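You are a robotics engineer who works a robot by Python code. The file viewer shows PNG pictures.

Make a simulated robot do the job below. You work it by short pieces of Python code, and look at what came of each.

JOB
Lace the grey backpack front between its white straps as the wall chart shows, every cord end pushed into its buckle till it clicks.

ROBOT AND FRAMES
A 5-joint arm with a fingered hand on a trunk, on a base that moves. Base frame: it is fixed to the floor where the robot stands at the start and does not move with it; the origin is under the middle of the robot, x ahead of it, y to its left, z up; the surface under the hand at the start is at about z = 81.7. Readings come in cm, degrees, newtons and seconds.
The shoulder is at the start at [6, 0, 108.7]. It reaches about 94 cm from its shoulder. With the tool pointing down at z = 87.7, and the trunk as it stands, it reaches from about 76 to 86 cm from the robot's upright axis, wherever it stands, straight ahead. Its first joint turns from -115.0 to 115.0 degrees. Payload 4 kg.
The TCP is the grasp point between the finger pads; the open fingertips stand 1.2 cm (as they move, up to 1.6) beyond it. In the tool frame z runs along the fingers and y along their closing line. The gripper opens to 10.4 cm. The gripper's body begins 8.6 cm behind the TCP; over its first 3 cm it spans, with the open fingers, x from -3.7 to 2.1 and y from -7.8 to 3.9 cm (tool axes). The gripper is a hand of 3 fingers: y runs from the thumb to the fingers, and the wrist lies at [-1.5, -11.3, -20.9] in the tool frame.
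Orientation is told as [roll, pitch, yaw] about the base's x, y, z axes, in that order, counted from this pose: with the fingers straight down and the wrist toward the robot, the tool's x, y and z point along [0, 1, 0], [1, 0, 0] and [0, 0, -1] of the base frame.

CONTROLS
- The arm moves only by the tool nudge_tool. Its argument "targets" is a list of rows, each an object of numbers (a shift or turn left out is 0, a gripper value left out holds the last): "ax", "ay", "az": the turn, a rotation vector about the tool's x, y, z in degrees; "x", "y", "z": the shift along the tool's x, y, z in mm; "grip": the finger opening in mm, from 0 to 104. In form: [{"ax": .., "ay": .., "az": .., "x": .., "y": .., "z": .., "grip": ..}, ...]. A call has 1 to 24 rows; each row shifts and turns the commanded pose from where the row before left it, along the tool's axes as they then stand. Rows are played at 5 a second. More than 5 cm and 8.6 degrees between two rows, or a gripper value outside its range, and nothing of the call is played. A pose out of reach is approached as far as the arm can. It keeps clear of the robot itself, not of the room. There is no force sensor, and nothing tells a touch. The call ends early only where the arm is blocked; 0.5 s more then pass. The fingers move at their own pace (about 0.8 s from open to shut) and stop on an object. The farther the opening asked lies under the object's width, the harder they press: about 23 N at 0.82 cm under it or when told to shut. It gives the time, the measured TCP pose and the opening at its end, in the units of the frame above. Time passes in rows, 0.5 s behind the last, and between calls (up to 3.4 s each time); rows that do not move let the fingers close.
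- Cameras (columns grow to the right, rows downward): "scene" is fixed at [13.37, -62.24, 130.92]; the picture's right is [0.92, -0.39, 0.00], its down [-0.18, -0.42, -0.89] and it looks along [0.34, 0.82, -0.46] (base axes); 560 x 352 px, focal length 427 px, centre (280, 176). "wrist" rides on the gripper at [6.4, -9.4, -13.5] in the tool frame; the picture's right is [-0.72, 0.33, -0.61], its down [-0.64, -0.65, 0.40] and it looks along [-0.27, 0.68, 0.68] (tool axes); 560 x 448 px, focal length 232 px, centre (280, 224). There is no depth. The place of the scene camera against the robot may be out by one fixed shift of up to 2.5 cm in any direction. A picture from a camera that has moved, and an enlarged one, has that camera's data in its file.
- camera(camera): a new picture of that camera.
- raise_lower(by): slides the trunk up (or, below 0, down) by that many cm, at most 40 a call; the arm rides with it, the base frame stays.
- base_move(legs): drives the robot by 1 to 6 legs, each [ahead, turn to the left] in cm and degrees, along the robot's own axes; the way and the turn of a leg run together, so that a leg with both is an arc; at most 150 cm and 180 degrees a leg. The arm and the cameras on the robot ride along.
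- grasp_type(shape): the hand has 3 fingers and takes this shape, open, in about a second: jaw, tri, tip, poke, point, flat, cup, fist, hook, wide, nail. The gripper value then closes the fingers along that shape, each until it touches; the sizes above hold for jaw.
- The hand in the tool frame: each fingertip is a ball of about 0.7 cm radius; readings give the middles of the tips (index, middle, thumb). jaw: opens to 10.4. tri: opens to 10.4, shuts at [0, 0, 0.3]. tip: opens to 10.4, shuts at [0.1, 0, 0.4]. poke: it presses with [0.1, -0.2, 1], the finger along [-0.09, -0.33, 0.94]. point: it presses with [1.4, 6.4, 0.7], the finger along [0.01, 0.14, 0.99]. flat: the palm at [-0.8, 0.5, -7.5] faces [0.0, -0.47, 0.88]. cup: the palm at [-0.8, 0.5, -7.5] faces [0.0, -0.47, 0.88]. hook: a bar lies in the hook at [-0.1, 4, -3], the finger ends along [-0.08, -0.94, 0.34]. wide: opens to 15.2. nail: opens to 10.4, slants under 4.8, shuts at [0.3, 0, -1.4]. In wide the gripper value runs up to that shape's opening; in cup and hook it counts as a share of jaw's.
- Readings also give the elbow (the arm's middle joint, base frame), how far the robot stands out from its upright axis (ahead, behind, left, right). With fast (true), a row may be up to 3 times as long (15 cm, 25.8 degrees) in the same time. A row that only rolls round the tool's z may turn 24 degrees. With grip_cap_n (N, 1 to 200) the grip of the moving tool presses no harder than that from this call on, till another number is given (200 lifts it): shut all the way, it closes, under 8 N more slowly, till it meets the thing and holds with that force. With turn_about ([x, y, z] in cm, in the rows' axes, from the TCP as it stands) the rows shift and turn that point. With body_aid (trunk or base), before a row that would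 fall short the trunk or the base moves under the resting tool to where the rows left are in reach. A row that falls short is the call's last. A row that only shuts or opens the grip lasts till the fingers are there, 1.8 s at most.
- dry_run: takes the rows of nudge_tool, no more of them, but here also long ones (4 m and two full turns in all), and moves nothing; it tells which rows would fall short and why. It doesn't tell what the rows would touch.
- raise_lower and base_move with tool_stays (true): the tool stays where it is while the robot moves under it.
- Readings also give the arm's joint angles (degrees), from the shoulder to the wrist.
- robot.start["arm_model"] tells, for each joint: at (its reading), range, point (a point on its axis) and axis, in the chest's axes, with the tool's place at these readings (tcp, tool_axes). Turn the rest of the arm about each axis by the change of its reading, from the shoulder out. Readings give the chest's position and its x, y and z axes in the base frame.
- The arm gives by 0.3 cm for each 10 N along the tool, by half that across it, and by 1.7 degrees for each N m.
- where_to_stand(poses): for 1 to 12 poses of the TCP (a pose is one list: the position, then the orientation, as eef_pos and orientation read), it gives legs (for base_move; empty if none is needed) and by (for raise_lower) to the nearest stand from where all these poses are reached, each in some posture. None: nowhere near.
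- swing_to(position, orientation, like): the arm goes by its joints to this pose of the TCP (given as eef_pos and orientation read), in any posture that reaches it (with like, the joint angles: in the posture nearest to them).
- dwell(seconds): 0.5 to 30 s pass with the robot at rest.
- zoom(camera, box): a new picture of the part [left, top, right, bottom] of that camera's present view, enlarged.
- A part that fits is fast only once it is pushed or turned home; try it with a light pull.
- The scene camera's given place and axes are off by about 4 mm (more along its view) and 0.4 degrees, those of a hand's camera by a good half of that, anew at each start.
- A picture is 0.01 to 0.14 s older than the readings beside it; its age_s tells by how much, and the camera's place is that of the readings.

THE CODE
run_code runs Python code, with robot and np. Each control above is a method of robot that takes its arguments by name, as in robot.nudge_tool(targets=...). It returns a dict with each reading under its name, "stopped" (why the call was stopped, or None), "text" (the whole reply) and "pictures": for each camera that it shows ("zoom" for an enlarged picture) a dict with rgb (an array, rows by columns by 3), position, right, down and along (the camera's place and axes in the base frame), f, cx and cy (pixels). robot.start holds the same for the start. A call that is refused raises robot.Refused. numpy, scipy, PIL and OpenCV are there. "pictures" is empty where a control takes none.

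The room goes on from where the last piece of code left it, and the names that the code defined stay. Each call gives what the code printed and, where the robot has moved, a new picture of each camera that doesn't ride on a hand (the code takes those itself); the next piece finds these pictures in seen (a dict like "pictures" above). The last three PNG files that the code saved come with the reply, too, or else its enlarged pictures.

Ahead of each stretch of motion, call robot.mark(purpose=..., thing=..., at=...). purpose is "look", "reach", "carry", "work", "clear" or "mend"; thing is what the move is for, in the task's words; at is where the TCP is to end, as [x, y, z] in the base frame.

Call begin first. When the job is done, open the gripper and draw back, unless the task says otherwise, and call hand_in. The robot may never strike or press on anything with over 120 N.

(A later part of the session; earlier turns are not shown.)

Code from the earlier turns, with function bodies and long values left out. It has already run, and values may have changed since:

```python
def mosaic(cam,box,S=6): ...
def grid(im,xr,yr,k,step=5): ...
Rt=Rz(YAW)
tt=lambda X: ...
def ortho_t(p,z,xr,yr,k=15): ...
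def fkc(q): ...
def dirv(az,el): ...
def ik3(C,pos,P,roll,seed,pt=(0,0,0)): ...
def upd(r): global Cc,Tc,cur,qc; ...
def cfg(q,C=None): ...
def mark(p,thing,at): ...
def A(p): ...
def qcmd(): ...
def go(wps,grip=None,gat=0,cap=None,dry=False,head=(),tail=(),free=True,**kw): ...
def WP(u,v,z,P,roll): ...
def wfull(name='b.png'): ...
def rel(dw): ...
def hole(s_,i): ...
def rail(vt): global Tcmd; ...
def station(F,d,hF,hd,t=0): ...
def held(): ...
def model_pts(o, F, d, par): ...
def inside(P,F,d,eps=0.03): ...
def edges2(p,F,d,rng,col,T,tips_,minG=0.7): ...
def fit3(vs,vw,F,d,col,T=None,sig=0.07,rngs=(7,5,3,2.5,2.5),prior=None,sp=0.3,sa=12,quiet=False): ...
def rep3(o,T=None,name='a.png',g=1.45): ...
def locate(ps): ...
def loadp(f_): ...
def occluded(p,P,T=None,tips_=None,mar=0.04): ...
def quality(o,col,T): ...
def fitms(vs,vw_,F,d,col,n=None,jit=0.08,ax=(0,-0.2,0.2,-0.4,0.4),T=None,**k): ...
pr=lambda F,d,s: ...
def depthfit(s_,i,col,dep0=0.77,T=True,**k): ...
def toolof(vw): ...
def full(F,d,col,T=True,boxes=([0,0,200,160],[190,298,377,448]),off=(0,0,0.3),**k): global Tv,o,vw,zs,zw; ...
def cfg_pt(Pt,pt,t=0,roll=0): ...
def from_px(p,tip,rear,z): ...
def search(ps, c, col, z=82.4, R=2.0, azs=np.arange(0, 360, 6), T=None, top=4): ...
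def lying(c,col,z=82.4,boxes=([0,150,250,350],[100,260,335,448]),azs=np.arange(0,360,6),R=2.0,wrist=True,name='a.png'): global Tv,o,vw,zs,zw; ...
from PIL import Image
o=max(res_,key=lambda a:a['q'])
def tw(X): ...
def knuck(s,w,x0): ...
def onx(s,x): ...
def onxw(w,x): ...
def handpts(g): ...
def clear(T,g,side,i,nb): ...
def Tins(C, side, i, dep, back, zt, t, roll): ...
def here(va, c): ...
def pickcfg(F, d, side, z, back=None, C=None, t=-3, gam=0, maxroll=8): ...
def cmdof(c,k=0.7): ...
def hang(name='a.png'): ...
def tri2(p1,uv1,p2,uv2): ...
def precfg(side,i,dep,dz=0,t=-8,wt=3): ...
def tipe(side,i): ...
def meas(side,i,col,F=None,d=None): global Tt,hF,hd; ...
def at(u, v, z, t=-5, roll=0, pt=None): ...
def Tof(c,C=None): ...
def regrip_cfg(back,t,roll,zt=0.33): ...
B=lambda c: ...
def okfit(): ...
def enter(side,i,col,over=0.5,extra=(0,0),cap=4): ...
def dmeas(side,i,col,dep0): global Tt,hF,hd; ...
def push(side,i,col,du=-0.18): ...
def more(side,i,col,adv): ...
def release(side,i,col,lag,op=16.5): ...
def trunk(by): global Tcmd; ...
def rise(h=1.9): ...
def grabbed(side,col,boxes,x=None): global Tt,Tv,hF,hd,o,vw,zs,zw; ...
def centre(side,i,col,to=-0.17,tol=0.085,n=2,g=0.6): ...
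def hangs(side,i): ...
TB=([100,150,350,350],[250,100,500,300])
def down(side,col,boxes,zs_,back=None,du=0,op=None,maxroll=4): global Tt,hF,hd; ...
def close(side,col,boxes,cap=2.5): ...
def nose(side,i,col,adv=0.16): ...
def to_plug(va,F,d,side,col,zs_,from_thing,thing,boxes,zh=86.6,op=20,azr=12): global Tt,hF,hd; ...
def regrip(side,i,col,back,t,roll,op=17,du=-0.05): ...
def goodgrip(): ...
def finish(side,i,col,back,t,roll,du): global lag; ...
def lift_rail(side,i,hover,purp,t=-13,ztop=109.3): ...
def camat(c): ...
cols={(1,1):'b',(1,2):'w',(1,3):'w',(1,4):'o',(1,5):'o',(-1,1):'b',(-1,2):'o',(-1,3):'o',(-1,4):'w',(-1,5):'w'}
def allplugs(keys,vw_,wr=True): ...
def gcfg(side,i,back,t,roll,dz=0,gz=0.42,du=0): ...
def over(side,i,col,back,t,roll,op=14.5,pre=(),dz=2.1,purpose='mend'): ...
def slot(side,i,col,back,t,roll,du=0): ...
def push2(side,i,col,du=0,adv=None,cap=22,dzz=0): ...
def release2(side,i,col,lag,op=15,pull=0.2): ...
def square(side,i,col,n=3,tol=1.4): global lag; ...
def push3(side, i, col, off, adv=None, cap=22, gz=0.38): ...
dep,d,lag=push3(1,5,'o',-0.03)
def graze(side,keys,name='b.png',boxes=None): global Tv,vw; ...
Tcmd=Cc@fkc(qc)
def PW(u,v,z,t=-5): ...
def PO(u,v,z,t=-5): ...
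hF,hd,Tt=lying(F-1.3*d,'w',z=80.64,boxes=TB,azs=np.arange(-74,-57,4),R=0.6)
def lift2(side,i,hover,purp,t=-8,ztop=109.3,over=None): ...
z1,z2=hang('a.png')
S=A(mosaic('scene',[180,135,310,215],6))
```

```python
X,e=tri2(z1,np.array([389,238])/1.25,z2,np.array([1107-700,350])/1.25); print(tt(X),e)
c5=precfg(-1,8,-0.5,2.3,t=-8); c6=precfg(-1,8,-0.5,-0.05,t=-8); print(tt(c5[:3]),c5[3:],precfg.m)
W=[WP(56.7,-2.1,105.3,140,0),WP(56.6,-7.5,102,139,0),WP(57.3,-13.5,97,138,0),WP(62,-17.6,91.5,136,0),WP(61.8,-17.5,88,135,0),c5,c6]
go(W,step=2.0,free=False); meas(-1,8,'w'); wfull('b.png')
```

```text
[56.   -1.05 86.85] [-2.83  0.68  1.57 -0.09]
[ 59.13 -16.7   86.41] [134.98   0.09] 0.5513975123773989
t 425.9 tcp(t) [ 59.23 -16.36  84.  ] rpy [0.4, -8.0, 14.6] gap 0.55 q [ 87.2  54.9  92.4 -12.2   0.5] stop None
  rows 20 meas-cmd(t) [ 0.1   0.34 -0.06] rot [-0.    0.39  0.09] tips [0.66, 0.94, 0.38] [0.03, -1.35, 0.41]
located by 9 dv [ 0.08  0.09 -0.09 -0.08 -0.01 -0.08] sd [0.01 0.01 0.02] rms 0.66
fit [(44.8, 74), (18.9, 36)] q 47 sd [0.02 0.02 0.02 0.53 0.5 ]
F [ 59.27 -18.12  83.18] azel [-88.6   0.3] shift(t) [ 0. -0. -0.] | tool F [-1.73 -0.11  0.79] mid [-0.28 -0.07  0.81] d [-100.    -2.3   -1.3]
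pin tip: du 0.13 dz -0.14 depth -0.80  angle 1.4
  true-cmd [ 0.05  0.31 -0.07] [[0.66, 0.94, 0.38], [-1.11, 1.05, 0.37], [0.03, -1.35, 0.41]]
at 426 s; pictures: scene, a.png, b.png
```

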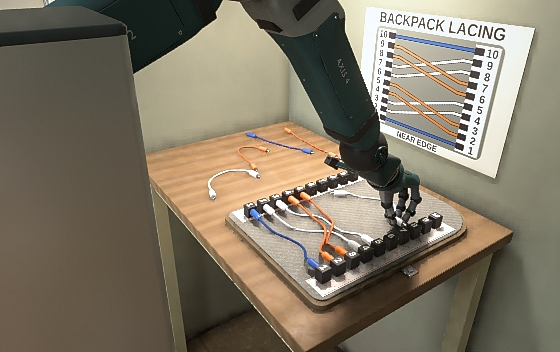

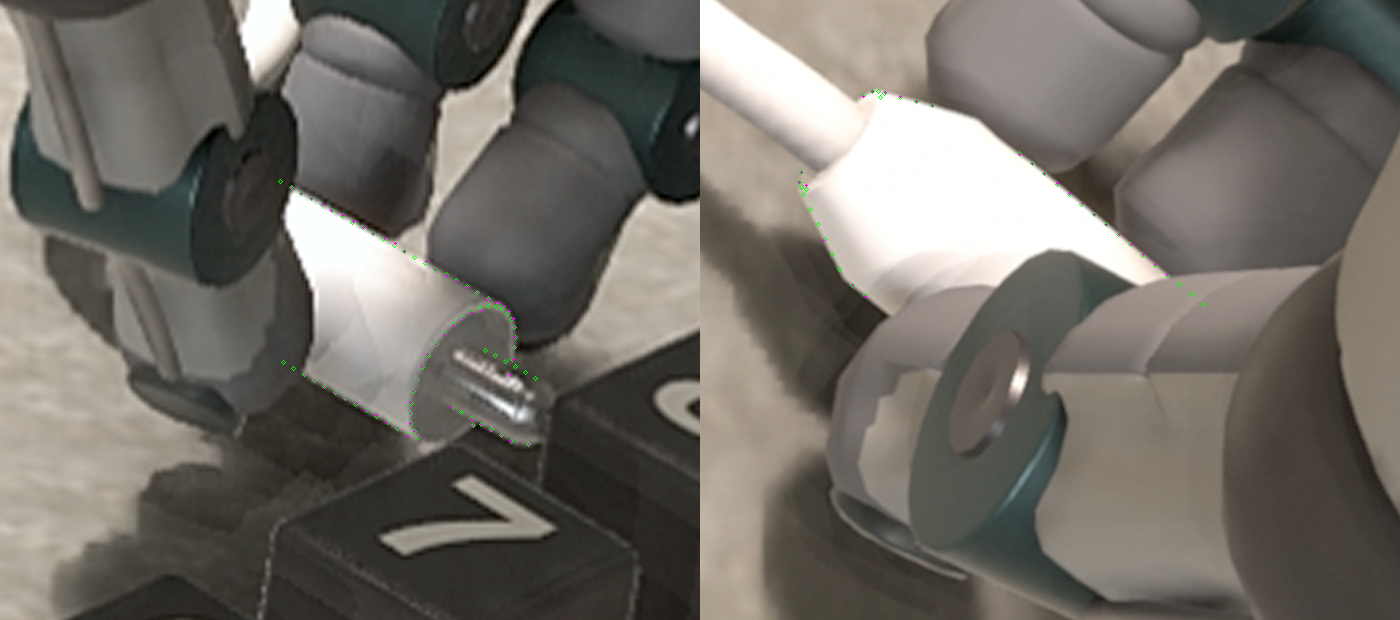

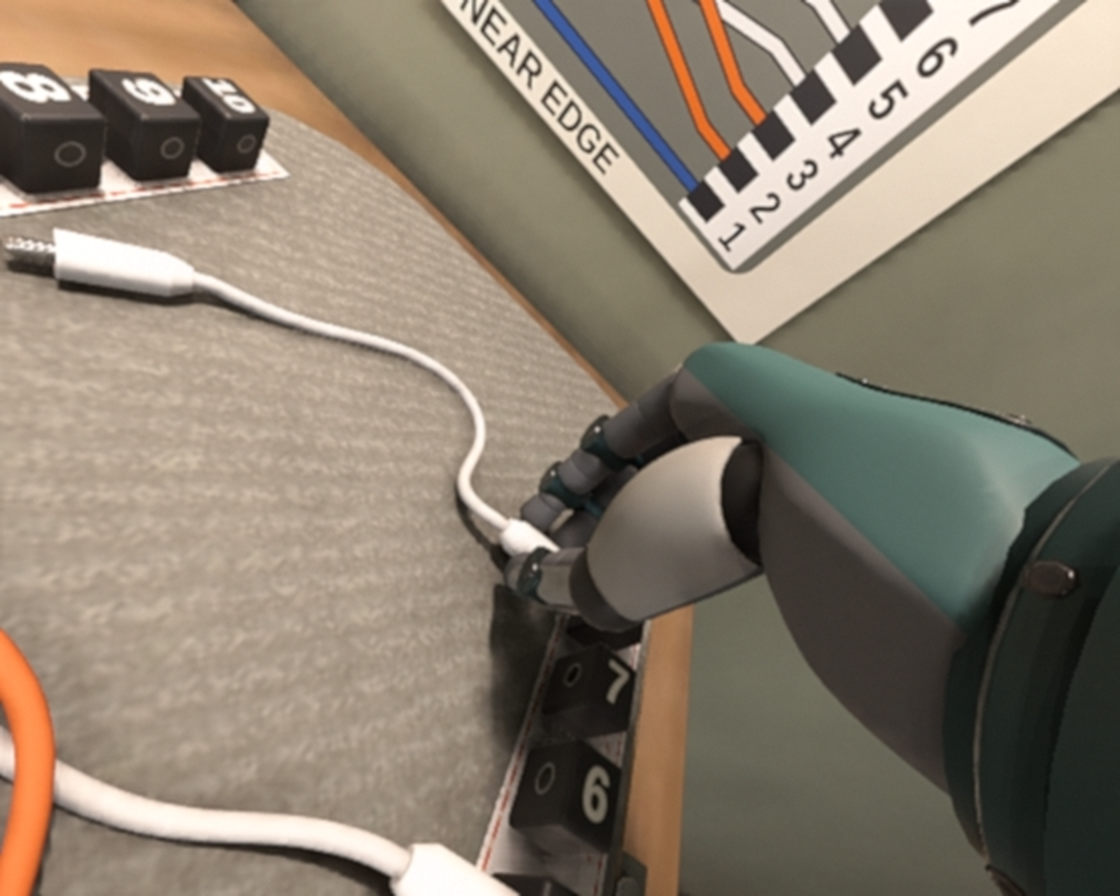

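```python
H,dH=hole(-1,8); mark('work','white cord end into buckle R8',H-1.9*dH+[0,0,0.7])
if centre(-1,8,'w',tol=0.09,g=0.7): enter(-1,8,'w',over=0.42,cap=2.5)
```

```text
t 427.0 tcp(t) [ 59.21 -17.21  83.98] rpy [0.3, -7.9, 14.0] gap 0.55 q [ 87.9  54.6  92.7 -12.2   0.4] stop None
  rows 3 meas-cmd(t) [ 0.16  0.14 -0.17] rot [0.1  0.19 0.21] tips [0.66, 0.94, 0.38] [-0.02, -1.27, 0.25]
located by 9 dv [ 0.12 -0.09 -0.03 -0.01  0.01  0.04] sd [0.01 0.01 0.02] rms 0.67
fit [(24.9, 45), (21.4, 32)] q 35 sd [0.02 0.02 0.02 0.8  0.84]
F [ 59.19 -18.86  83.28] azel [-90.3   1.7] shift(t) [ 0.01 -0.    0.  ] | tool F [-1.71 -0.13  0.8 ] mid [-0.26 -0.07  0.86] d [-99.8  -3.9  -4.1]
pin tip: du 0.03 dz -0.02 depth -0.06  angle 1.8
  true-cmd [ 0.09  0.19 -0.04] [[0.66, 0.94, 0.38], [-1.11, 1.05, 0.37], [-0.02, -1.27, 0.25]]
t 427.9 tcp(t) [ 59.12 -17.77  84.13] rpy [0.2, -7.9, 13.6] gap 0.55 q [ 88.4  54.5  92.7 -12.1   0.4] stop None
  rows 2 meas-cmd(t) [ 0.11  0.06 -0.02] rot [0.1 0.1 0.2] tips [0.66, 0.94, 0.38] [0.15, -1.1, 0.27]
located by 8 dv [-0.02 -0.02 -0.06 -0.04  0.01  0.02] sd [0.01 0.01 0.02] rms 0.60
fit [(10.7, 35), (6.5, 38)] q 6 sd [0.03 0.04 0.02 2.26 2.74]
F [ 59.12 -18.93  83.1 ] azel [-89.9   2.1] shift(t) [-0.01  0.   -0.01] | tool F [-1.19 -0.21  1.1 ] mid [ 0.25 -0.18  1.16] d [-99.9  -2.2  -4.3]
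pin tip: du -0.04 dz -0.20 depth 0.01  angle 2.1
  true-cmd [0.13 0.09 0.07] [[0.66, 0.94, 0.38], [-1.11, 1.05, 0.37], [0.15, -1.1, 0.27]]
at 428 s; pictures: scene, a.png
```

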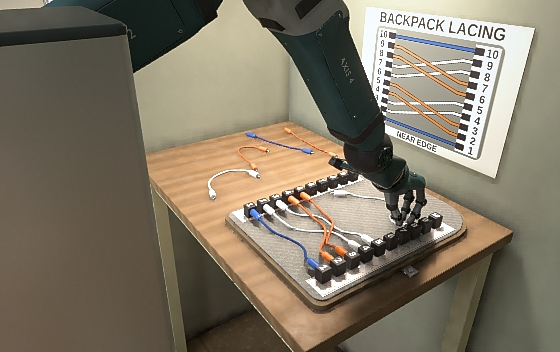

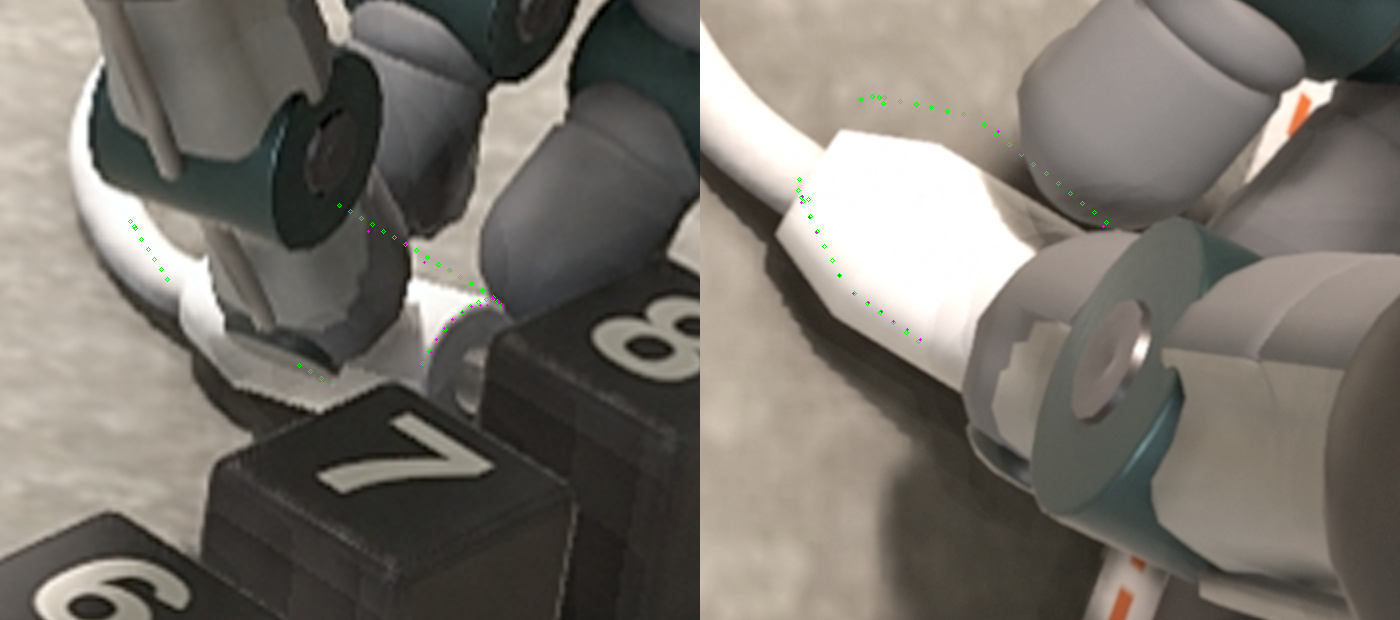

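```python
d=Rt@dirv(-90,16); F=H-0.88*d+0.02*dH
meas(-1,8,'w',F,d)
```

```text
located by 8 dv [-0.02 -0.02 -0.06 -0.04  0.01  0.02] sd [0.01 0.01 0.02] rms 0.60
fit [(22.8, 37), (29.3, 38)] q 41 sd [0.02 0.02 0.02 0.45 0.5 ]
F [ 59.21 -19.02  83.05] azel [-93.2  16.4] shift(t) [-0.01  0.01 -0.01] | tool F [-1.28 -0.13  1.15] mid [ 0.1  -0.07  1.58] d [-95.5  -4.1 -29.4]
pin tip: du 0.01 dz -0.02 depth 0.06  angle 16.7
  true-cmd [0.13 0.09 0.07] [[0.66, 0.94, 0.38], [-1.11, 1.05, 0.37], [0.15, -1.1, 0.27]]
at 428 s; pictures: a.png
```

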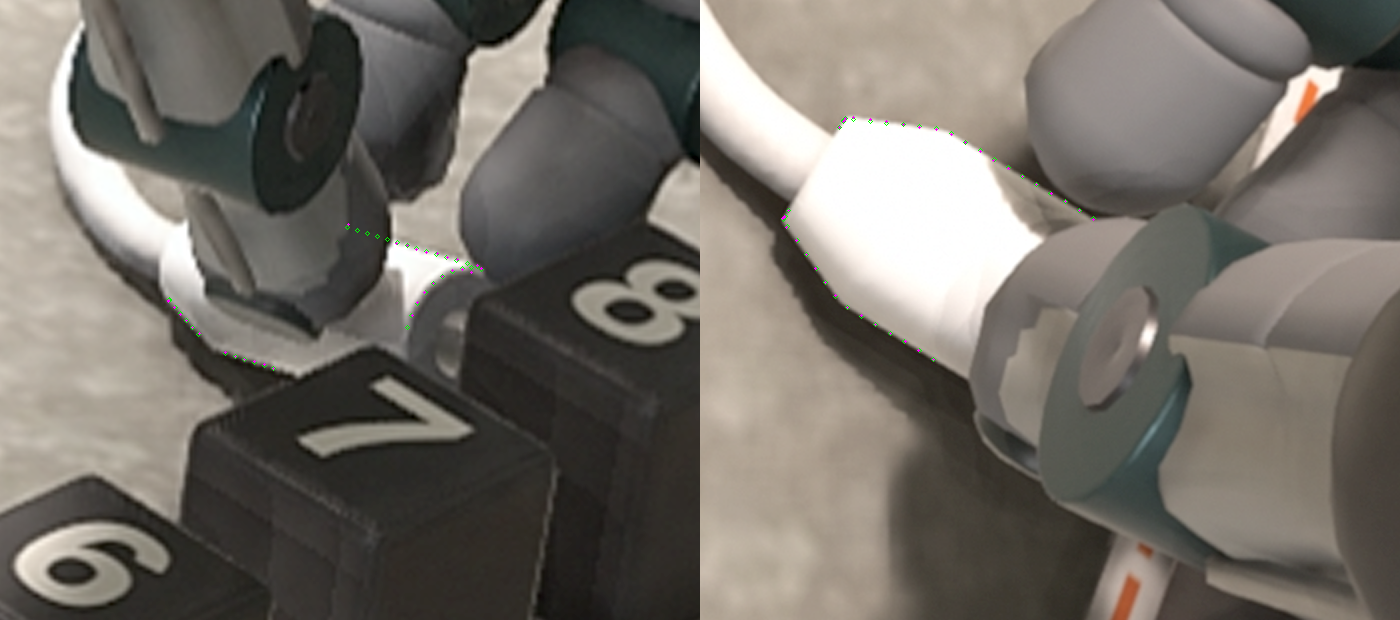

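```python
for back in (1.75,1.95,2.15):
  for t in (-3,-6,-10):
    for roll in (0,-4):
        X=o['F']-back*o['d']; X[2]=82.97; q,e=ik3(Cc,X,143+t,roll,qc,pt=(0,0,0)); T=Cc@fkc(q); print(back,t,roll,clear(T,1.7,-1,8,()),clear(T,1.25,-1,8,()),np.round(T[:3,:3].T@o['d'],2))
```

```text
1.75 -3 0 {'buckle': 0.32} {'buckle': 0.32} [-0.95 -0.08 -0.29]
1.75 -3 -4 {'buckle': 0.49} {'buckle': 0.45} [-0.96 -0.14 -0.25]
1.75 -6 0 {'buckle': 0.32} {'buckle': 0.32} [-0.96 -0.06 -0.29]
1.75 -6 -4 {'buckle': 0.49} {'buckle': 0.45} [-0.96 -0.12 -0.25]
1.75 -10 0 {'buckle': 0.32} {'buckle': 0.32} [-0.96 -0.04 -0.29]
1.75 -10 -4 {'buckle': 0.49} {'buckle': 0.46} [-0.96 -0.1  -0.25]
1.95 -3 0 {'buckle': 0.52} {'buckle': 0.52} [-0.95 -0.08 -0.29]
1.95 -3 -4 {'buckle': 0.69} {'buckle': 0.65} [-0.96 -0.14 -0.25]
1.95 -6 0 {'buckle': 0.52} {'buckle': 0.52} [-0.95 -0.07 -0.29]
1.95 -6 -4 {'buckle': 0.69} {'buckle': 0.65} [-0.96 -0.12 -0.25]
1.95 -10 0 {'buckle': 0.52} {'buckle': 0.52} [-0.95 -0.05 -0.29]
1.95 -10 -4 {'buckle': 0.69} {'buckle': 0.65} [-0.96 -0.1  -0.25]
2.15 -3 0 {'buckle': 0.72} {'buckle': 0.71} [-0.95 -0.08 -0.29]
2.15 -3 -4 {'buckle': 0.89} {'buckle': 0.85} [-0.96 -0.14 -0.25]
2.15 -6 0 {'buckle': 0.72} {'buckle': 0.71} [-0.95 -0.07 -0.29]
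2.15 -6 -4 {'buckle': 0.89} {'buckle': 0.85} [-0.96 -0.13 -0.25]
2.15 -10 0 {'buckle': 0.71} {'buckle': 0.71} [-0.95 -0.05 -0.29]
2.15 -10 -4 {'buckle': 0.88} {'buckle': 0.85} [-0.96 -0.11 -0.25]
at 428 s; pictures: none, as the robot has not moved
```

```python
mark('mend','white cord end at buckle R8',o['F']-1.9*o['d'])
X=o['F']-1.9*o['d']; X[2]=82.97; q,e=ik3(Cc,X,139,0,qc,pt=(0,0,0)); c=cmdof(cfg(q),0.8)
cm=c.copy(); cm[2]+=0.7
go([cm,c],step=0.6,astep=3,ease=False,head=[dict(grip=20)],free=False); meas(-1,8,'w',o['F'],o['d'])
```

```text
t 430.0 tcp(t) [ 59.35 -17.23  83.01] rpy [0.4, -4.0, 13.9] gap 1.99 q [88.  56.6 88.5 -6.   0.5] stop None
  rows 4 meas-cmd(t) [0.15 0.04 0.09] rot [-0.02  0.38  0.46] tips [0.61, 1.63, 0.34] [-0.02, -1.76, 0.32]
located by 7 dv [ 0.09 -0.05 -0.04 -0.   -0.   -0.01] sd [0.01 0.01 0.02] rms 0.60
fit [(20.3, 33), (39.7, 59)] q 46 sd [0.02 0.02 0.02 0.46 0.51]
F [ 59.21 -19.03  83.06] azel [-93.1  16.7] shift(t) [ 0.01 -0.01  0.01] | tool F [-1.8  -0.28  0.01] mid [-0.42 -0.19  0.44] d [-95.2  -6.5 -29.8]
pin tip: du 0.01 dz -0.02 depth 0.08  angle 16.9
  true-cmd [0.22 0.04 0.18] [[0.61, 1.63, 0.34], [-1.13, 1.67, 0.38], [-0.02, -1.76, 0.32]]
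at 430 s; pictures: scene, a.png
```

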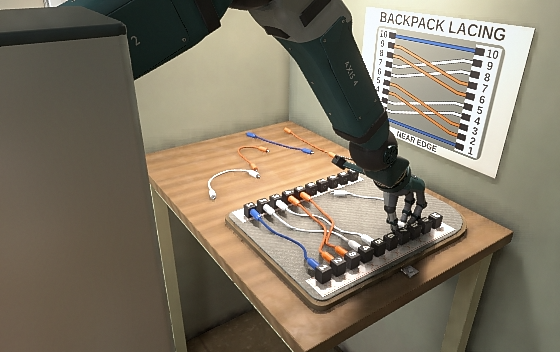

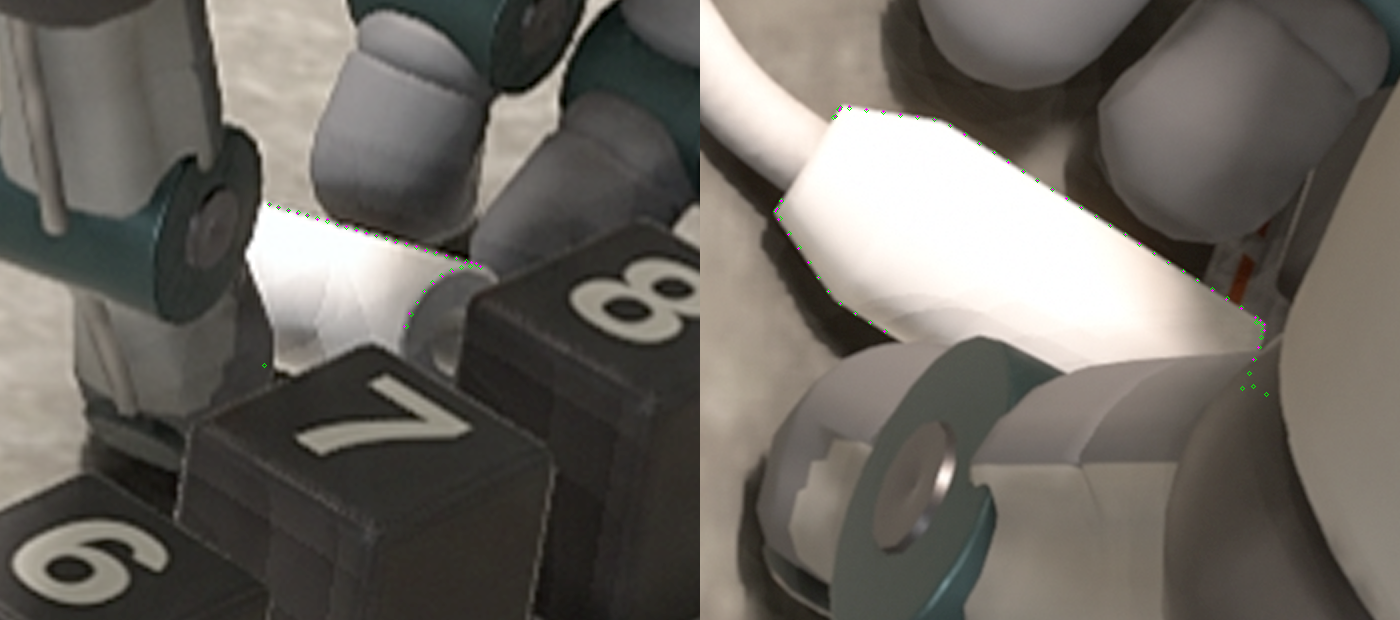

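```python
go([rel(Rt@[-0.13,0,-0.08])],step=0.4,ease=False,free=False,cap=3.5,tail=[dict(grip=0)])
go([rel(Rt@[0,-0.2,0.1]),rel(Rt@[-0.05,-0.25,0.45]),rel(Rt@[-0.08,-0.25,0.8])],step=0.22,ease=False,free=False)
d=Rt@dirv(-90,4); meas(-1,8,'w',H+(0.17-0.88)*d,d)
```

```text
t 431.3 tcp(t) [ 59.22 -17.26  83.09] rpy [0.4, -3.9, 13.9] gap 0.53 q [87.9 56.4 88.9 -6.1  0.6] stop None
  rows 2 meas-cmd(t) [0.14 0.01 0.25] rot [0.08 0.36 0.48] tips [0.64, 1.02, 0.51] [-0.06, -1.44, 0.33]
t 432.6 tcp(t) [ 59.05 -17.2   83.62] rpy [0.3, -4.0, 13.9] gap 0.43 q [88.  55.5 89.6 -6.1  0.5] stop None
  rows 5 meas-cmd(t) [ 0.06  0.33 -0.02] rot [-0.01  0.28  0.27] tips [0.64, 1.02, 0.51] [0.06, -1.34, 0.45]
located by 9 dv [ 0.05  0.03 -0.03 -0.02 -0.06  0.  ] sd [0.01 0.01 0.02] rms 0.60
fit [(18.7, 34), (23.1, 45)] q 30 sd [0.02 0.02 0.02 0.66 0.79]
F [ 59.15 -19.07  83.16] azel [-88.    9.6] shift(t) [ 0.01 -0.    0.  ] | tool F [-1.81 -0.06  0.4 ] mid [-0.38 -0.07  0.64] d [-98.5   1.2 -17.1]
pin tip: du 0.02 dz -0.02 depth 0.14  angle 9.8
  true-cmd [ 0.12  0.26 -0.06] [[0.64, 1.02, 0.51], [-1.2, 1.1, 0.49], [0.06, -1.34, 0.45]]
at 433 s; pictures: scene, a.png
```

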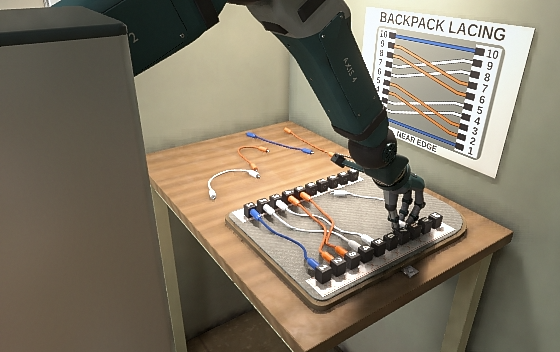

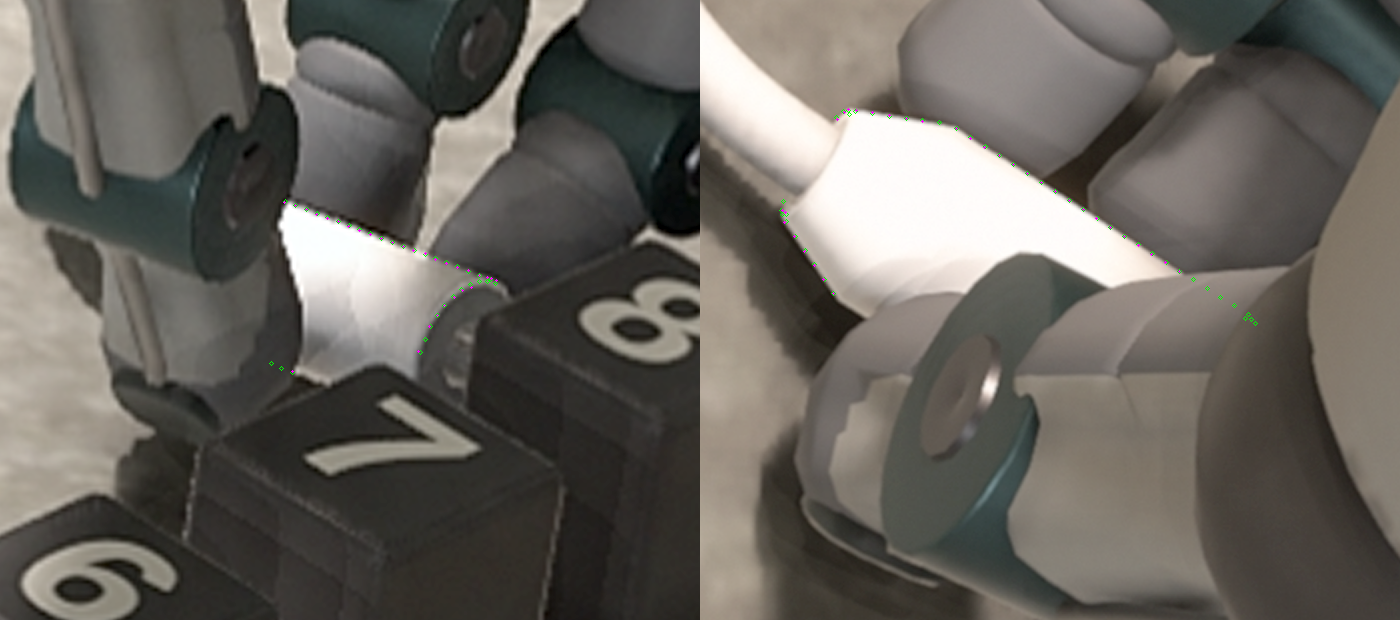

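```python
go([rel(Rt@[0.04,-0.1,0.45])],step=0.2,ease=False,free=False)
d=Rt@dirv(-90,3); meas(-1,8,'w',H+(0.19-0.88)*d,d)
```

```text
t 433.5 tcp(t) [ 59.24 -17.36  84.02] rpy [0.3, -4.0, 13.8] gap 0.55 q [88.1 55.  89.6 -5.7  0.5] stop None
  rows 3 meas-cmd(t) [ 0.2   0.26 -0.07] rot [-0.01  0.29  0.27] tips [0.57, 0.88, 0.36] [0.04, -1.41, 0.41]
located by 8 dv [ 0.08  0.04 -0.05 -0.02 -0.01  0.02] sd [0.01 0.01 0.02] rms 0.62
fit [(25.0, 40), (26.0, 42)] q 39 sd [0.02 0.03 0.02 0.86 1.02]
F [ 59.14 -19.07  83.33] azel [-87.7  -0.7] shift(t) [-0.   -0.   -0.01] | tool F [-1.72 -0.17  0.69] mid [-0.27 -0.18  0.68] d [-100.     0.4    0.8]
pin tip: du 0.02 dz -0.01 depth 0.15  angle 2.4
  true-cmd [ 0.17  0.27 -0.05] [[0.57, 0.88, 0.36], [-1.11, 1.02, 0.36], [0.04, -1.41, 0.41]]
at 433 s; pictures: scene, a.png
```

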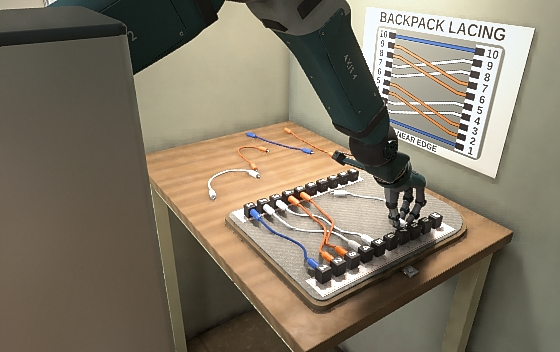

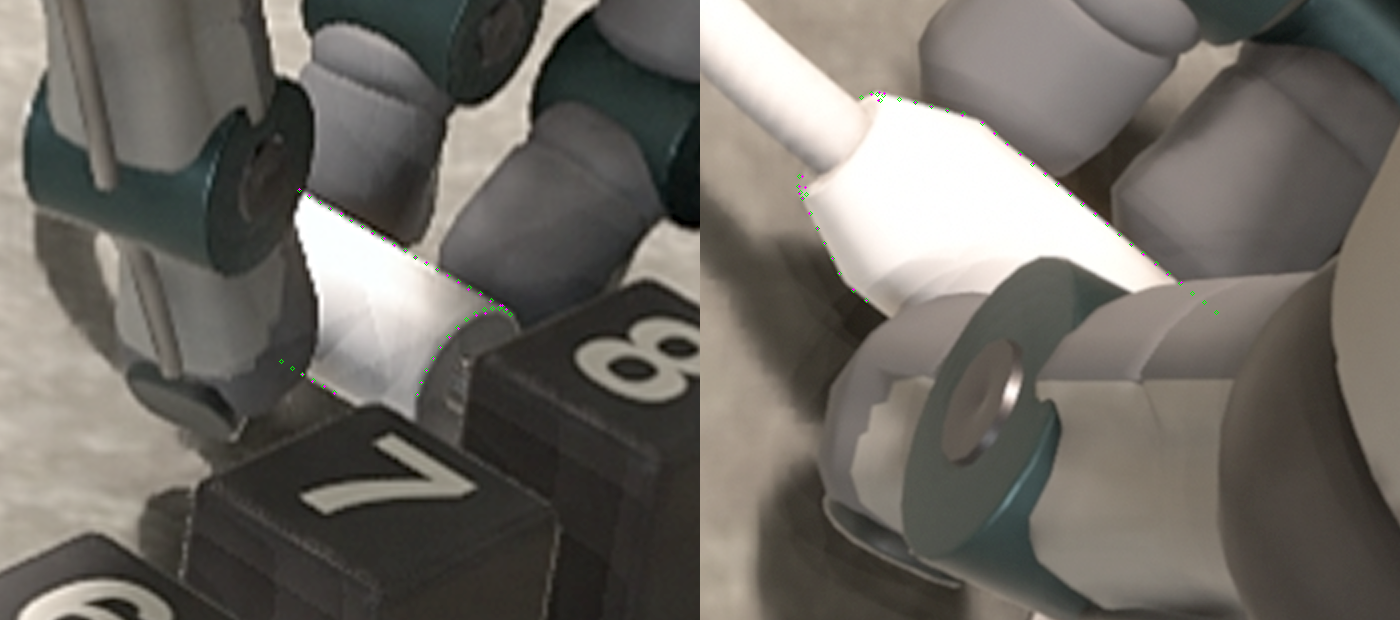

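```python
mark('work','white cord end into buckle R8',H-1.9*dH+[0,0,0.4])
dep=finish(-1,8,'w',2.3,-12,-5,-0.25); print(dep)
if dep: print(square(-1,8,'w'))
```

```text
t 433.9 tcp(t) [ 59.14 -17.56  83.95] rpy [0.3, -4.0, 13.8] gap 0.59 q [88.2 55.  89.7 -5.7  0.4] stop None
  rows 1 meas-cmd(t) [ 0.07  0.19 -0.12] rot [-0.01  0.3   0.15] tips [0.57, 0.88, 0.36] [0.04, -1.41, 0.41]
located by 8 dv [ 0.11 -0.05 -0.02 -0.02  0.01  0.01] sd [0.01 0.01 0.02] rms 0.66
fit [(23.3, 38), (24.8, 42)] q 36 sd [0.02 0.03 0.02 0.93 1.12]
F [ 59.13 -19.11  83.34] azel [-87.8  -1. ] shift(t) [-0. -0. -0.] | tool F [-1.66 -0.18  0.69] mid [-0.21 -0.19  0.67] d [-100.     0.3    1.3]
pin tip: du 0.01 dz -0.00 depth 0.18  angle 2.4
  true-cmd [ 0.13  0.31 -0.03] [[0.57, 0.88, 0.36], [-1.11, 1.02, 0.36], [0.04, -1.41, 0.41]]
clear {'buckle': 1.12, -1: -0.16, 1: 0.28}
t 435.9 tcp(t) [ 58.89 -16.73  83.65] rpy [-3.5, -11.7, 18.8] gap 1.86 q [ 87.2  55.   95.3 -19.2  -4.6] stop None
  rows 5 meas-cmd(t) [ 0.    0.06 -0.05] rot [0.17 0.31 0.32] tips [0.59, 1.61, 0.39] [-0.04, -1.63, 0.31]
located by 9 dv [ 0.05  0.03 -0.16 -0.06 -0.08 -0.01] sd [0.01 0.01 0.02] rms 0.77
fit [(32.2, 55), (26.5, 42)] q 44 sd [0.02 0.02 0.02 0.54 0.4 ]
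F [ 59.14 -19.1   83.29] azel [-87.2  -0.4] shift(t) [-0.    0.   -0.01] | tool F [-2.44 -0.13  0.54] mid [-0.99 -0.03  0.46] d [-99.6  -7.3   5.4]
pin tip: du 0.03 dz -0.04 depth 0.18  angle 2.8
  true-cmd [0.01 0.15 0.01] [[0.59, 1.61, 0.39], [-1.21, 1.73, 0.41], [-0.04, -1.63, 0.31]]
t 437.0 tcp(t) [ 58.93 -16.69  83.53] rpy [-3.5, -11.7, 18.8] gap 0.68 q [ 87.1  55.2  95.2 -19.2  -4.5] stop None
  rows 2 meas-cmd(t) [ 0.02  0.11 -0.12] rot [0.17 0.29 0.33] tips [0.53, 0.87, 0.45] [-0.05, -1.21, 0.24]
t 438.5 tcp(t) [ 58.87 -17.49  83.55] rpy [-3.5, -11.9, 18.1] gap 0.6 q [ 88.   55.   95.6 -19.7  -4.6] stop None
  rows 6 meas-cmd(t) [ 0.11  0.56 -0.08] rot [-0.05  0.37 -0.03] tips [0.74, 0.9, 0.4] [0.18, -0.99, 0.23]
located by 8 dv [ 0.    0.13 -0.07 -0.06 -0.03 -0.05] sd [0.01 0.01 0.02] rms 0.59
fit [(14.0, 24), (15.9, 25)] q 23 sd [0.02 0.02 0.02 0.78 0.63]
F [ 59.13 -19.74  83.34] azel [-87.1  -2. ] shift(t) [-0.    0.   -0.01] | tool F [-2.26 -0.04  0.39] mid [-0.81  0.05  0.27] d [-99.4  -6.3   8.6]
pin tip: du 0.02 dz -0.02 depth 0.81  angle 3.5
  true-cmd [ 0.11  0.58 -0.05] [[0.74, 0.9, 0.4], [-0.97, 1.15, 0.36], [0.18, -0.99, 0.23]]
0.8140148579457687
t 438.9 tcp(t) [ 58.98 -17.76  83.36] rpy [-3.6, -11.9, 18.0] gap 0.6 q [ 88.   55.3  95.3 -19.6  -4.6] stop None
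  rows 1 meas-cmd(t) [ 0.02  0.29 -0.17] rot [-0.05  0.29  0.03] tips [0.74, 0.99, 0.39] [0.18, -0.99, 0.23]
located by 8 dv [ 0.11 -0.09 -0.07 -0.02  0.05 -0.09] sd [0.01 0.01 0.02] rms 0.63
fit [(13.2, 23), (17.9, 26)] q 24 sd [0.02 0.02 0.02 0.73 0.62]
F [ 59.16 -19.77  83.32] azel [-89.3  -0.7] shift(t) [-0.  0. -0.] | tool F [-2.22 -0.1   0.31] mid [-0.78  0.04  0.23] d [-99.4  -9.5   5.7]
pin tip: du 0.02 dz -0.02 depth 0.85  angle 1.0
  true-cmd [ 0.03  0.5  -0.02] [[0.74, 0.99, 0.39], [-0.97, 1.15, 0.36], [0.18, -0.99, 0.23]]
True
at 439 s; pictures: scene, a.png
```

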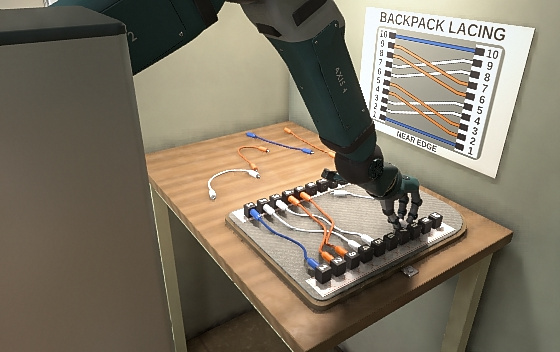

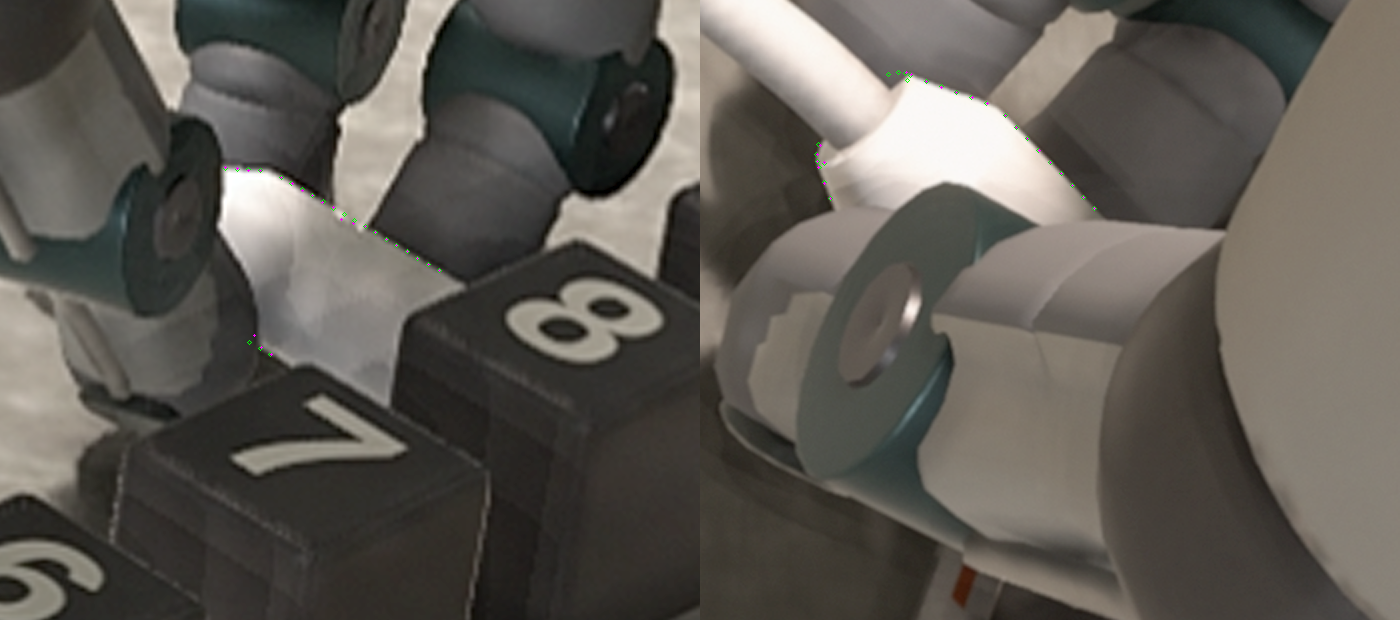

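```python
cols[(-1,8)]='w'; cols[(1,6)]='w'
lag[1]-=0.12
print(release2(-1,8,'w',lag,op=15.5))
for i in (5,4,3):
  H,dH=hole(-1,i)
  for t in (-9,-7,-4):
    for roll in (0,-4):
        q,e=ik3(Cc,H-2.2*dH,143+t,roll,qc,pt=(0,0,0.4)); T=Cc@fkc(q); print(i,t,roll,clear(T,0.7+15/20,-1,i,(-1,1)),np.round(T[:3,:3].T@dH,2))
```

```text
t 440.6 tcp(t) [ 59.   -17.64  83.45] rpy [-3.5, -11.9, 18.3] gap 1.56 q [ 87.8  55.4  95.2 -19.5  -4.5] stop None
  rows 4 meas-cmd(t) [ 0.03 -0.17 -0.08] rot [-0.04  0.33  0.24] tips [0.63, 1.46, 0.44] [-0.07, -1.61, 0.34]
located by 8 dv [-0.05 -0.05 -0.13 -0.02 -0.11 -0.07] sd [0.01 0.01 0.02] rms 0.69
fit [(18.8, 33), (26.9, 47)] q 34 sd [0.02 0.02 0.02 0.66 0.54]
F [ 59.16 -19.78  83.32] azel [-89.6  -0.7] shift(t) [ 0.  0. -0.] | tool F [-2.39 -0.12  0.27] mid [-0.95  0.03  0.2 ] d [-99.3 -10.3   5.1]
pin tip: du 0.01 dz -0.02 depth 0.85  angle 0.8
  true-cmd [ 0.02  0.09 -0.07] [[0.63, 1.46, 0.44], [-1.1, 1.52, 0.36], [-0.07, -1.61, 0.34]]
(np.float64(0.8549240576352978), array([ 0.01, -1.  , -0.01]), array([ 0.02,  0.09, -0.07]))
5 -9 0 {'buckle': 0.07, -1: 0.02, 1: 0.22} [-1.   -0.05 -0.01]
5 -9 -4 {'buckle': 0.26, -1: 0.02, 1: 0.21} [-0.99 -0.11  0.03]
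5 -7 0 {'buckle': 0.07, -1: 0.07, 1: 0.15} [-1.   -0.05 -0.01]
5 -7 -4 {'buckle': 0.25, -1: 0.08, 1: 0.14} [-0.99 -0.11  0.04]
5 -4 0 {'buckle': 0.07, -1: 0.15, 1: 0.06} [-1.   -0.05 -0.  ]
5 -4 -4 {'buckle': 0.24, -1: 0.15, 1: 0.04} [-0.99 -0.11  0.04]
4 -9 0 {'buckle': 0.08, -1: 0.02, 1: 0.22} [-1.   -0.05 -0.01]
4 -9 -4 {'buckle': 0.26, -1: 0.02, 1: 0.2} [-0.99 -0.11  0.03]
4 -7 0 {'buckle': 0.08, -1: 0.07, 1: 0.15} [-1.   -0.05 -0.01]
4 -7 -4 {'buckle': 0.25, -1: 0.08, 1: 0.14} [-0.99 -0.11  0.04]
4 -4 0 {'buckle': 0.08, -1: 0.15, 1: 0.06} [-1.   -0.05 -0.  ]
4 -4 -4 {'buckle': 0.24, -1: 0.15, 1: 0.04} [-0.99 -0.11  0.04]
3 -9 0 {'buckle': 0.08, -1: 0.02, 1: 0.21} [-1.   -0.05 -0.01]
3 -9 -4 {'buckle': 0.27, -1: 0.02, 1: 0.2} [-0.99 -0.11  0.03]
3 -7 0 {'buckle': 0.09, -1: 0.07, 1: 0.15} [-1.   -0.05 -0.01]
3 -7 -4 {'buckle': 0.26, -1: 0.08, 1: 0.14} [-0.99 -0.11  0.03]
3 -4 0 {'buckle': 0.09, -1: 0.15, 1: 0.05} [-1.   -0.05 -0.  ]
3 -4 -4 {'buckle': 0.25, -1: 0.16, 1: 0.04} [-0.99 -0.11  0.04]
at 441 s; pictures: scene, a.png
```

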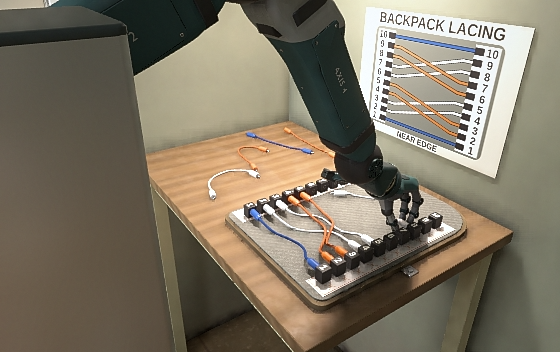

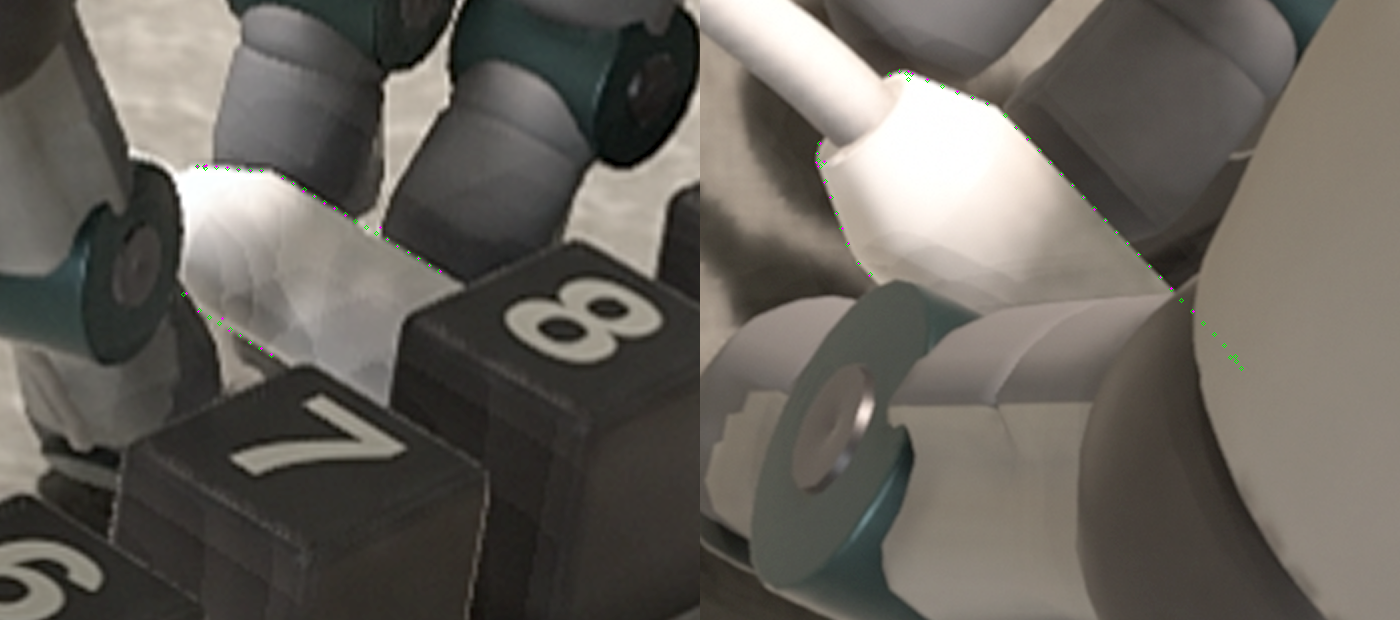

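```python
c1=rise(2.3); c2=gcfg(-1,6,2.3,-6,-5,dz=2.7)
print(over(-1,5,'w',2.3,-4,-5,op=16,pre=[c1,c2]))
if okfit(): print(slot(-1,5,'w',2.3,-4,-5,du=0.08))
```

```text
t 442.7 tcp(t) [ 49.47 -17.37  85.61] rpy [-3.0, -3.9, 18.5] gap 1.58 q [ 87.3  43.2 112.5 -16.7  -4.5] stop None
  rows 8 meas-cmd(t) [ 0.04  0.11 -0.24] rot [-0.01  0.25  0.46] tips [0.63, 1.46, 0.44] [-0.07, -1.61, 0.34]
located by 10 dv [-0.01 -0.08  0.03  0.13 -0.08 -0.03] sd [0.01 0.01 0.02] rms 0.44
fit [(15.5, 37), (22.3, 32)] q 27 sd [0.02 0.02 0.02 0.59 0.66]
F [ 49.58 -19.71  83.26] azel [-91.9   1.6] shift(t) [ 0. -0. -0.] | tool F [-2.28 -0.39  2.56] mid [-0.84 -0.18  2.54] d [-98.9 -14.7   1.4]
pin tip: du -0.01 dz -0.04 depth 0.79  angle 2.5
  true-cmd [ 0.09  0.18 -0.13] [[0.63, 1.46, 0.44], [-1.08, 1.56, 0.33], [-0.07, -1.61, 0.34]]
(np.float64(0.7931470502563788), array([-0.03, -1.  ,  0.03]), array([ 0.09,  0.18, -0.13]))
t 443.9 tcp(t) [ 49.67 -17.45  83.63] rpy [-3.0, -3.8, 18.5] gap 1.58 q [ 87.4  46.2 111.2 -18.4  -4.6] stop None
  rows 5 meas-cmd(t) [ 0.06  0.17 -0.22] rot [0.08 0.27 0.28] tips [0.63, 1.46, 0.44] [-0.07, -1.61, 0.34]
located by 9 dv [ 0.06 -0.07 -0.04  0.09  0.01 -0.04] sd [0.01 0.01 0.02] rms 0.39
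fit [(12.1, 25), (25.4, 39)] q 28 sd [0.02 0.02 0.02 0.57 0.61]
F [ 49.59 -19.71  83.29] azel [-90.9   2. ] shift(t) [-0.01 -0.   -0.01] | tool F [-2.24 -0.39  0.58] mid [-0.8  -0.21  0.57] d [-99.2 -12.9   0.8]
pin tip: du 0.02 dz -0.01 depth 0.78  angle 2.2
  true-cmd [ 0.08  0.21 -0.07] [[0.63, 1.46, 0.44], [-1.08, 1.56, 0.33], [-0.07, -1.61, 0.34]]
(np.float64(0.7841532650357934), array([-0.02, -1.  ,  0.04]), array([ 0.08,  0.21, -0.07]))
at 444 s; pictures: scene, a.png
```

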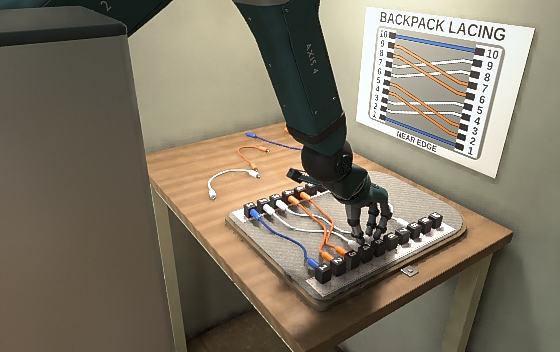

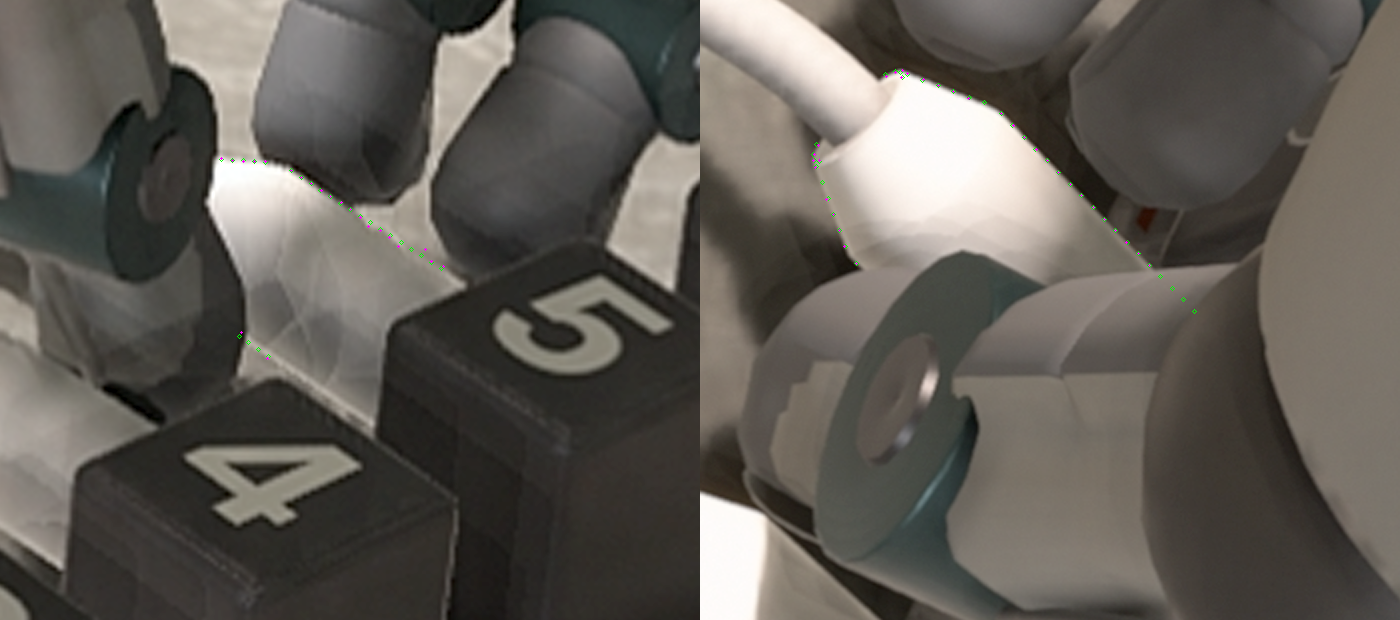

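```python
def square(side,i,col,n=3,tol=1.4,dmin=0.835):
    global lag
    for k in range(n):
        d=tt(o['d']); dep=tipe(side,i)[1]; ang=np.degrees(np.hypot(d[0],d[2])); L=-side*(lag[1]-lag0[1])
        if not okfit(): return False
        if ang<tol and dep>dmin: return True
        adv=np.clip(0.38-L,0,0.25)
        go([rel(Rt@[np.clip(d[0]*3.6,-0.25,0.25),side*adv,np.clip(d[2]*3.0,-0.2,0.2)])],step=0.25,ease=False,free=False); dep,d,lag=dmeas(side,i,col,0.83)
    d=tt(o['d']); return okfit() and np.degrees(np.hypot(d[0],d[2]))<tol and tipe(side,i)[1]>dmin
def letgo(side,i,col,op=15.5,pull=0.2): return release2(side,i,col,lag-lag0,op,pull)
lag0=tt(Tt[:3,3]-Tcmd[:3,3])
dep,d,lag=push3(-1,5,'w',-0.15); print(dep,d,lag)
print(square(-1,5,'w'))
```

```text
su -0.31 up -0.07 adv 0.55
t 446.0 tcp(t) [ 49.31 -17.63  83.91] rpy [-2.9, -4.0, 18.1] gap 0.29 q [ 87.7  45.8 112.2 -19.2  -4.3] stop None
  rows 4 meas-cmd(t) [0.01 0.54 0.13] rot [-0.13  0.37  0.16] tips [1.21, 0.66, 0.39] [0.1, -1.11, 0.28]
located by 9 dv [ 0.08  0.08 -0.03  0.11 -0.02 -0.03] sd [0.01 0.01 0.02] rms 0.44
fit [(8.9, 21), (8.6, 18)] q 12 sd [0.02 0.02 0.02 0.85 0.76]
F [ 49.53 -19.7   83.27] azel [-86.1   3.5] shift(t) [-0. -0. -0.] | tool F [-2.07 -0.09  0.7 ] mid [-0.62 -0.03  0.72] d [-99.9  -3.6  -1.2]
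pin tip: du 0.04 dz 0.00 depth 0.77  angle 5.2
  true-cmd [0.05 0.57 0.09] [[1.21, 0.66, 0.39], [-1.11, 0.99, 0.37], [0.1, -1.11, 0.28]]
0.7736139655389525 [ 0.07 -1.    0.06] [0.05 0.57 0.09]
POOR FIT
False
at 446 s; pictures: scene, a.png
```

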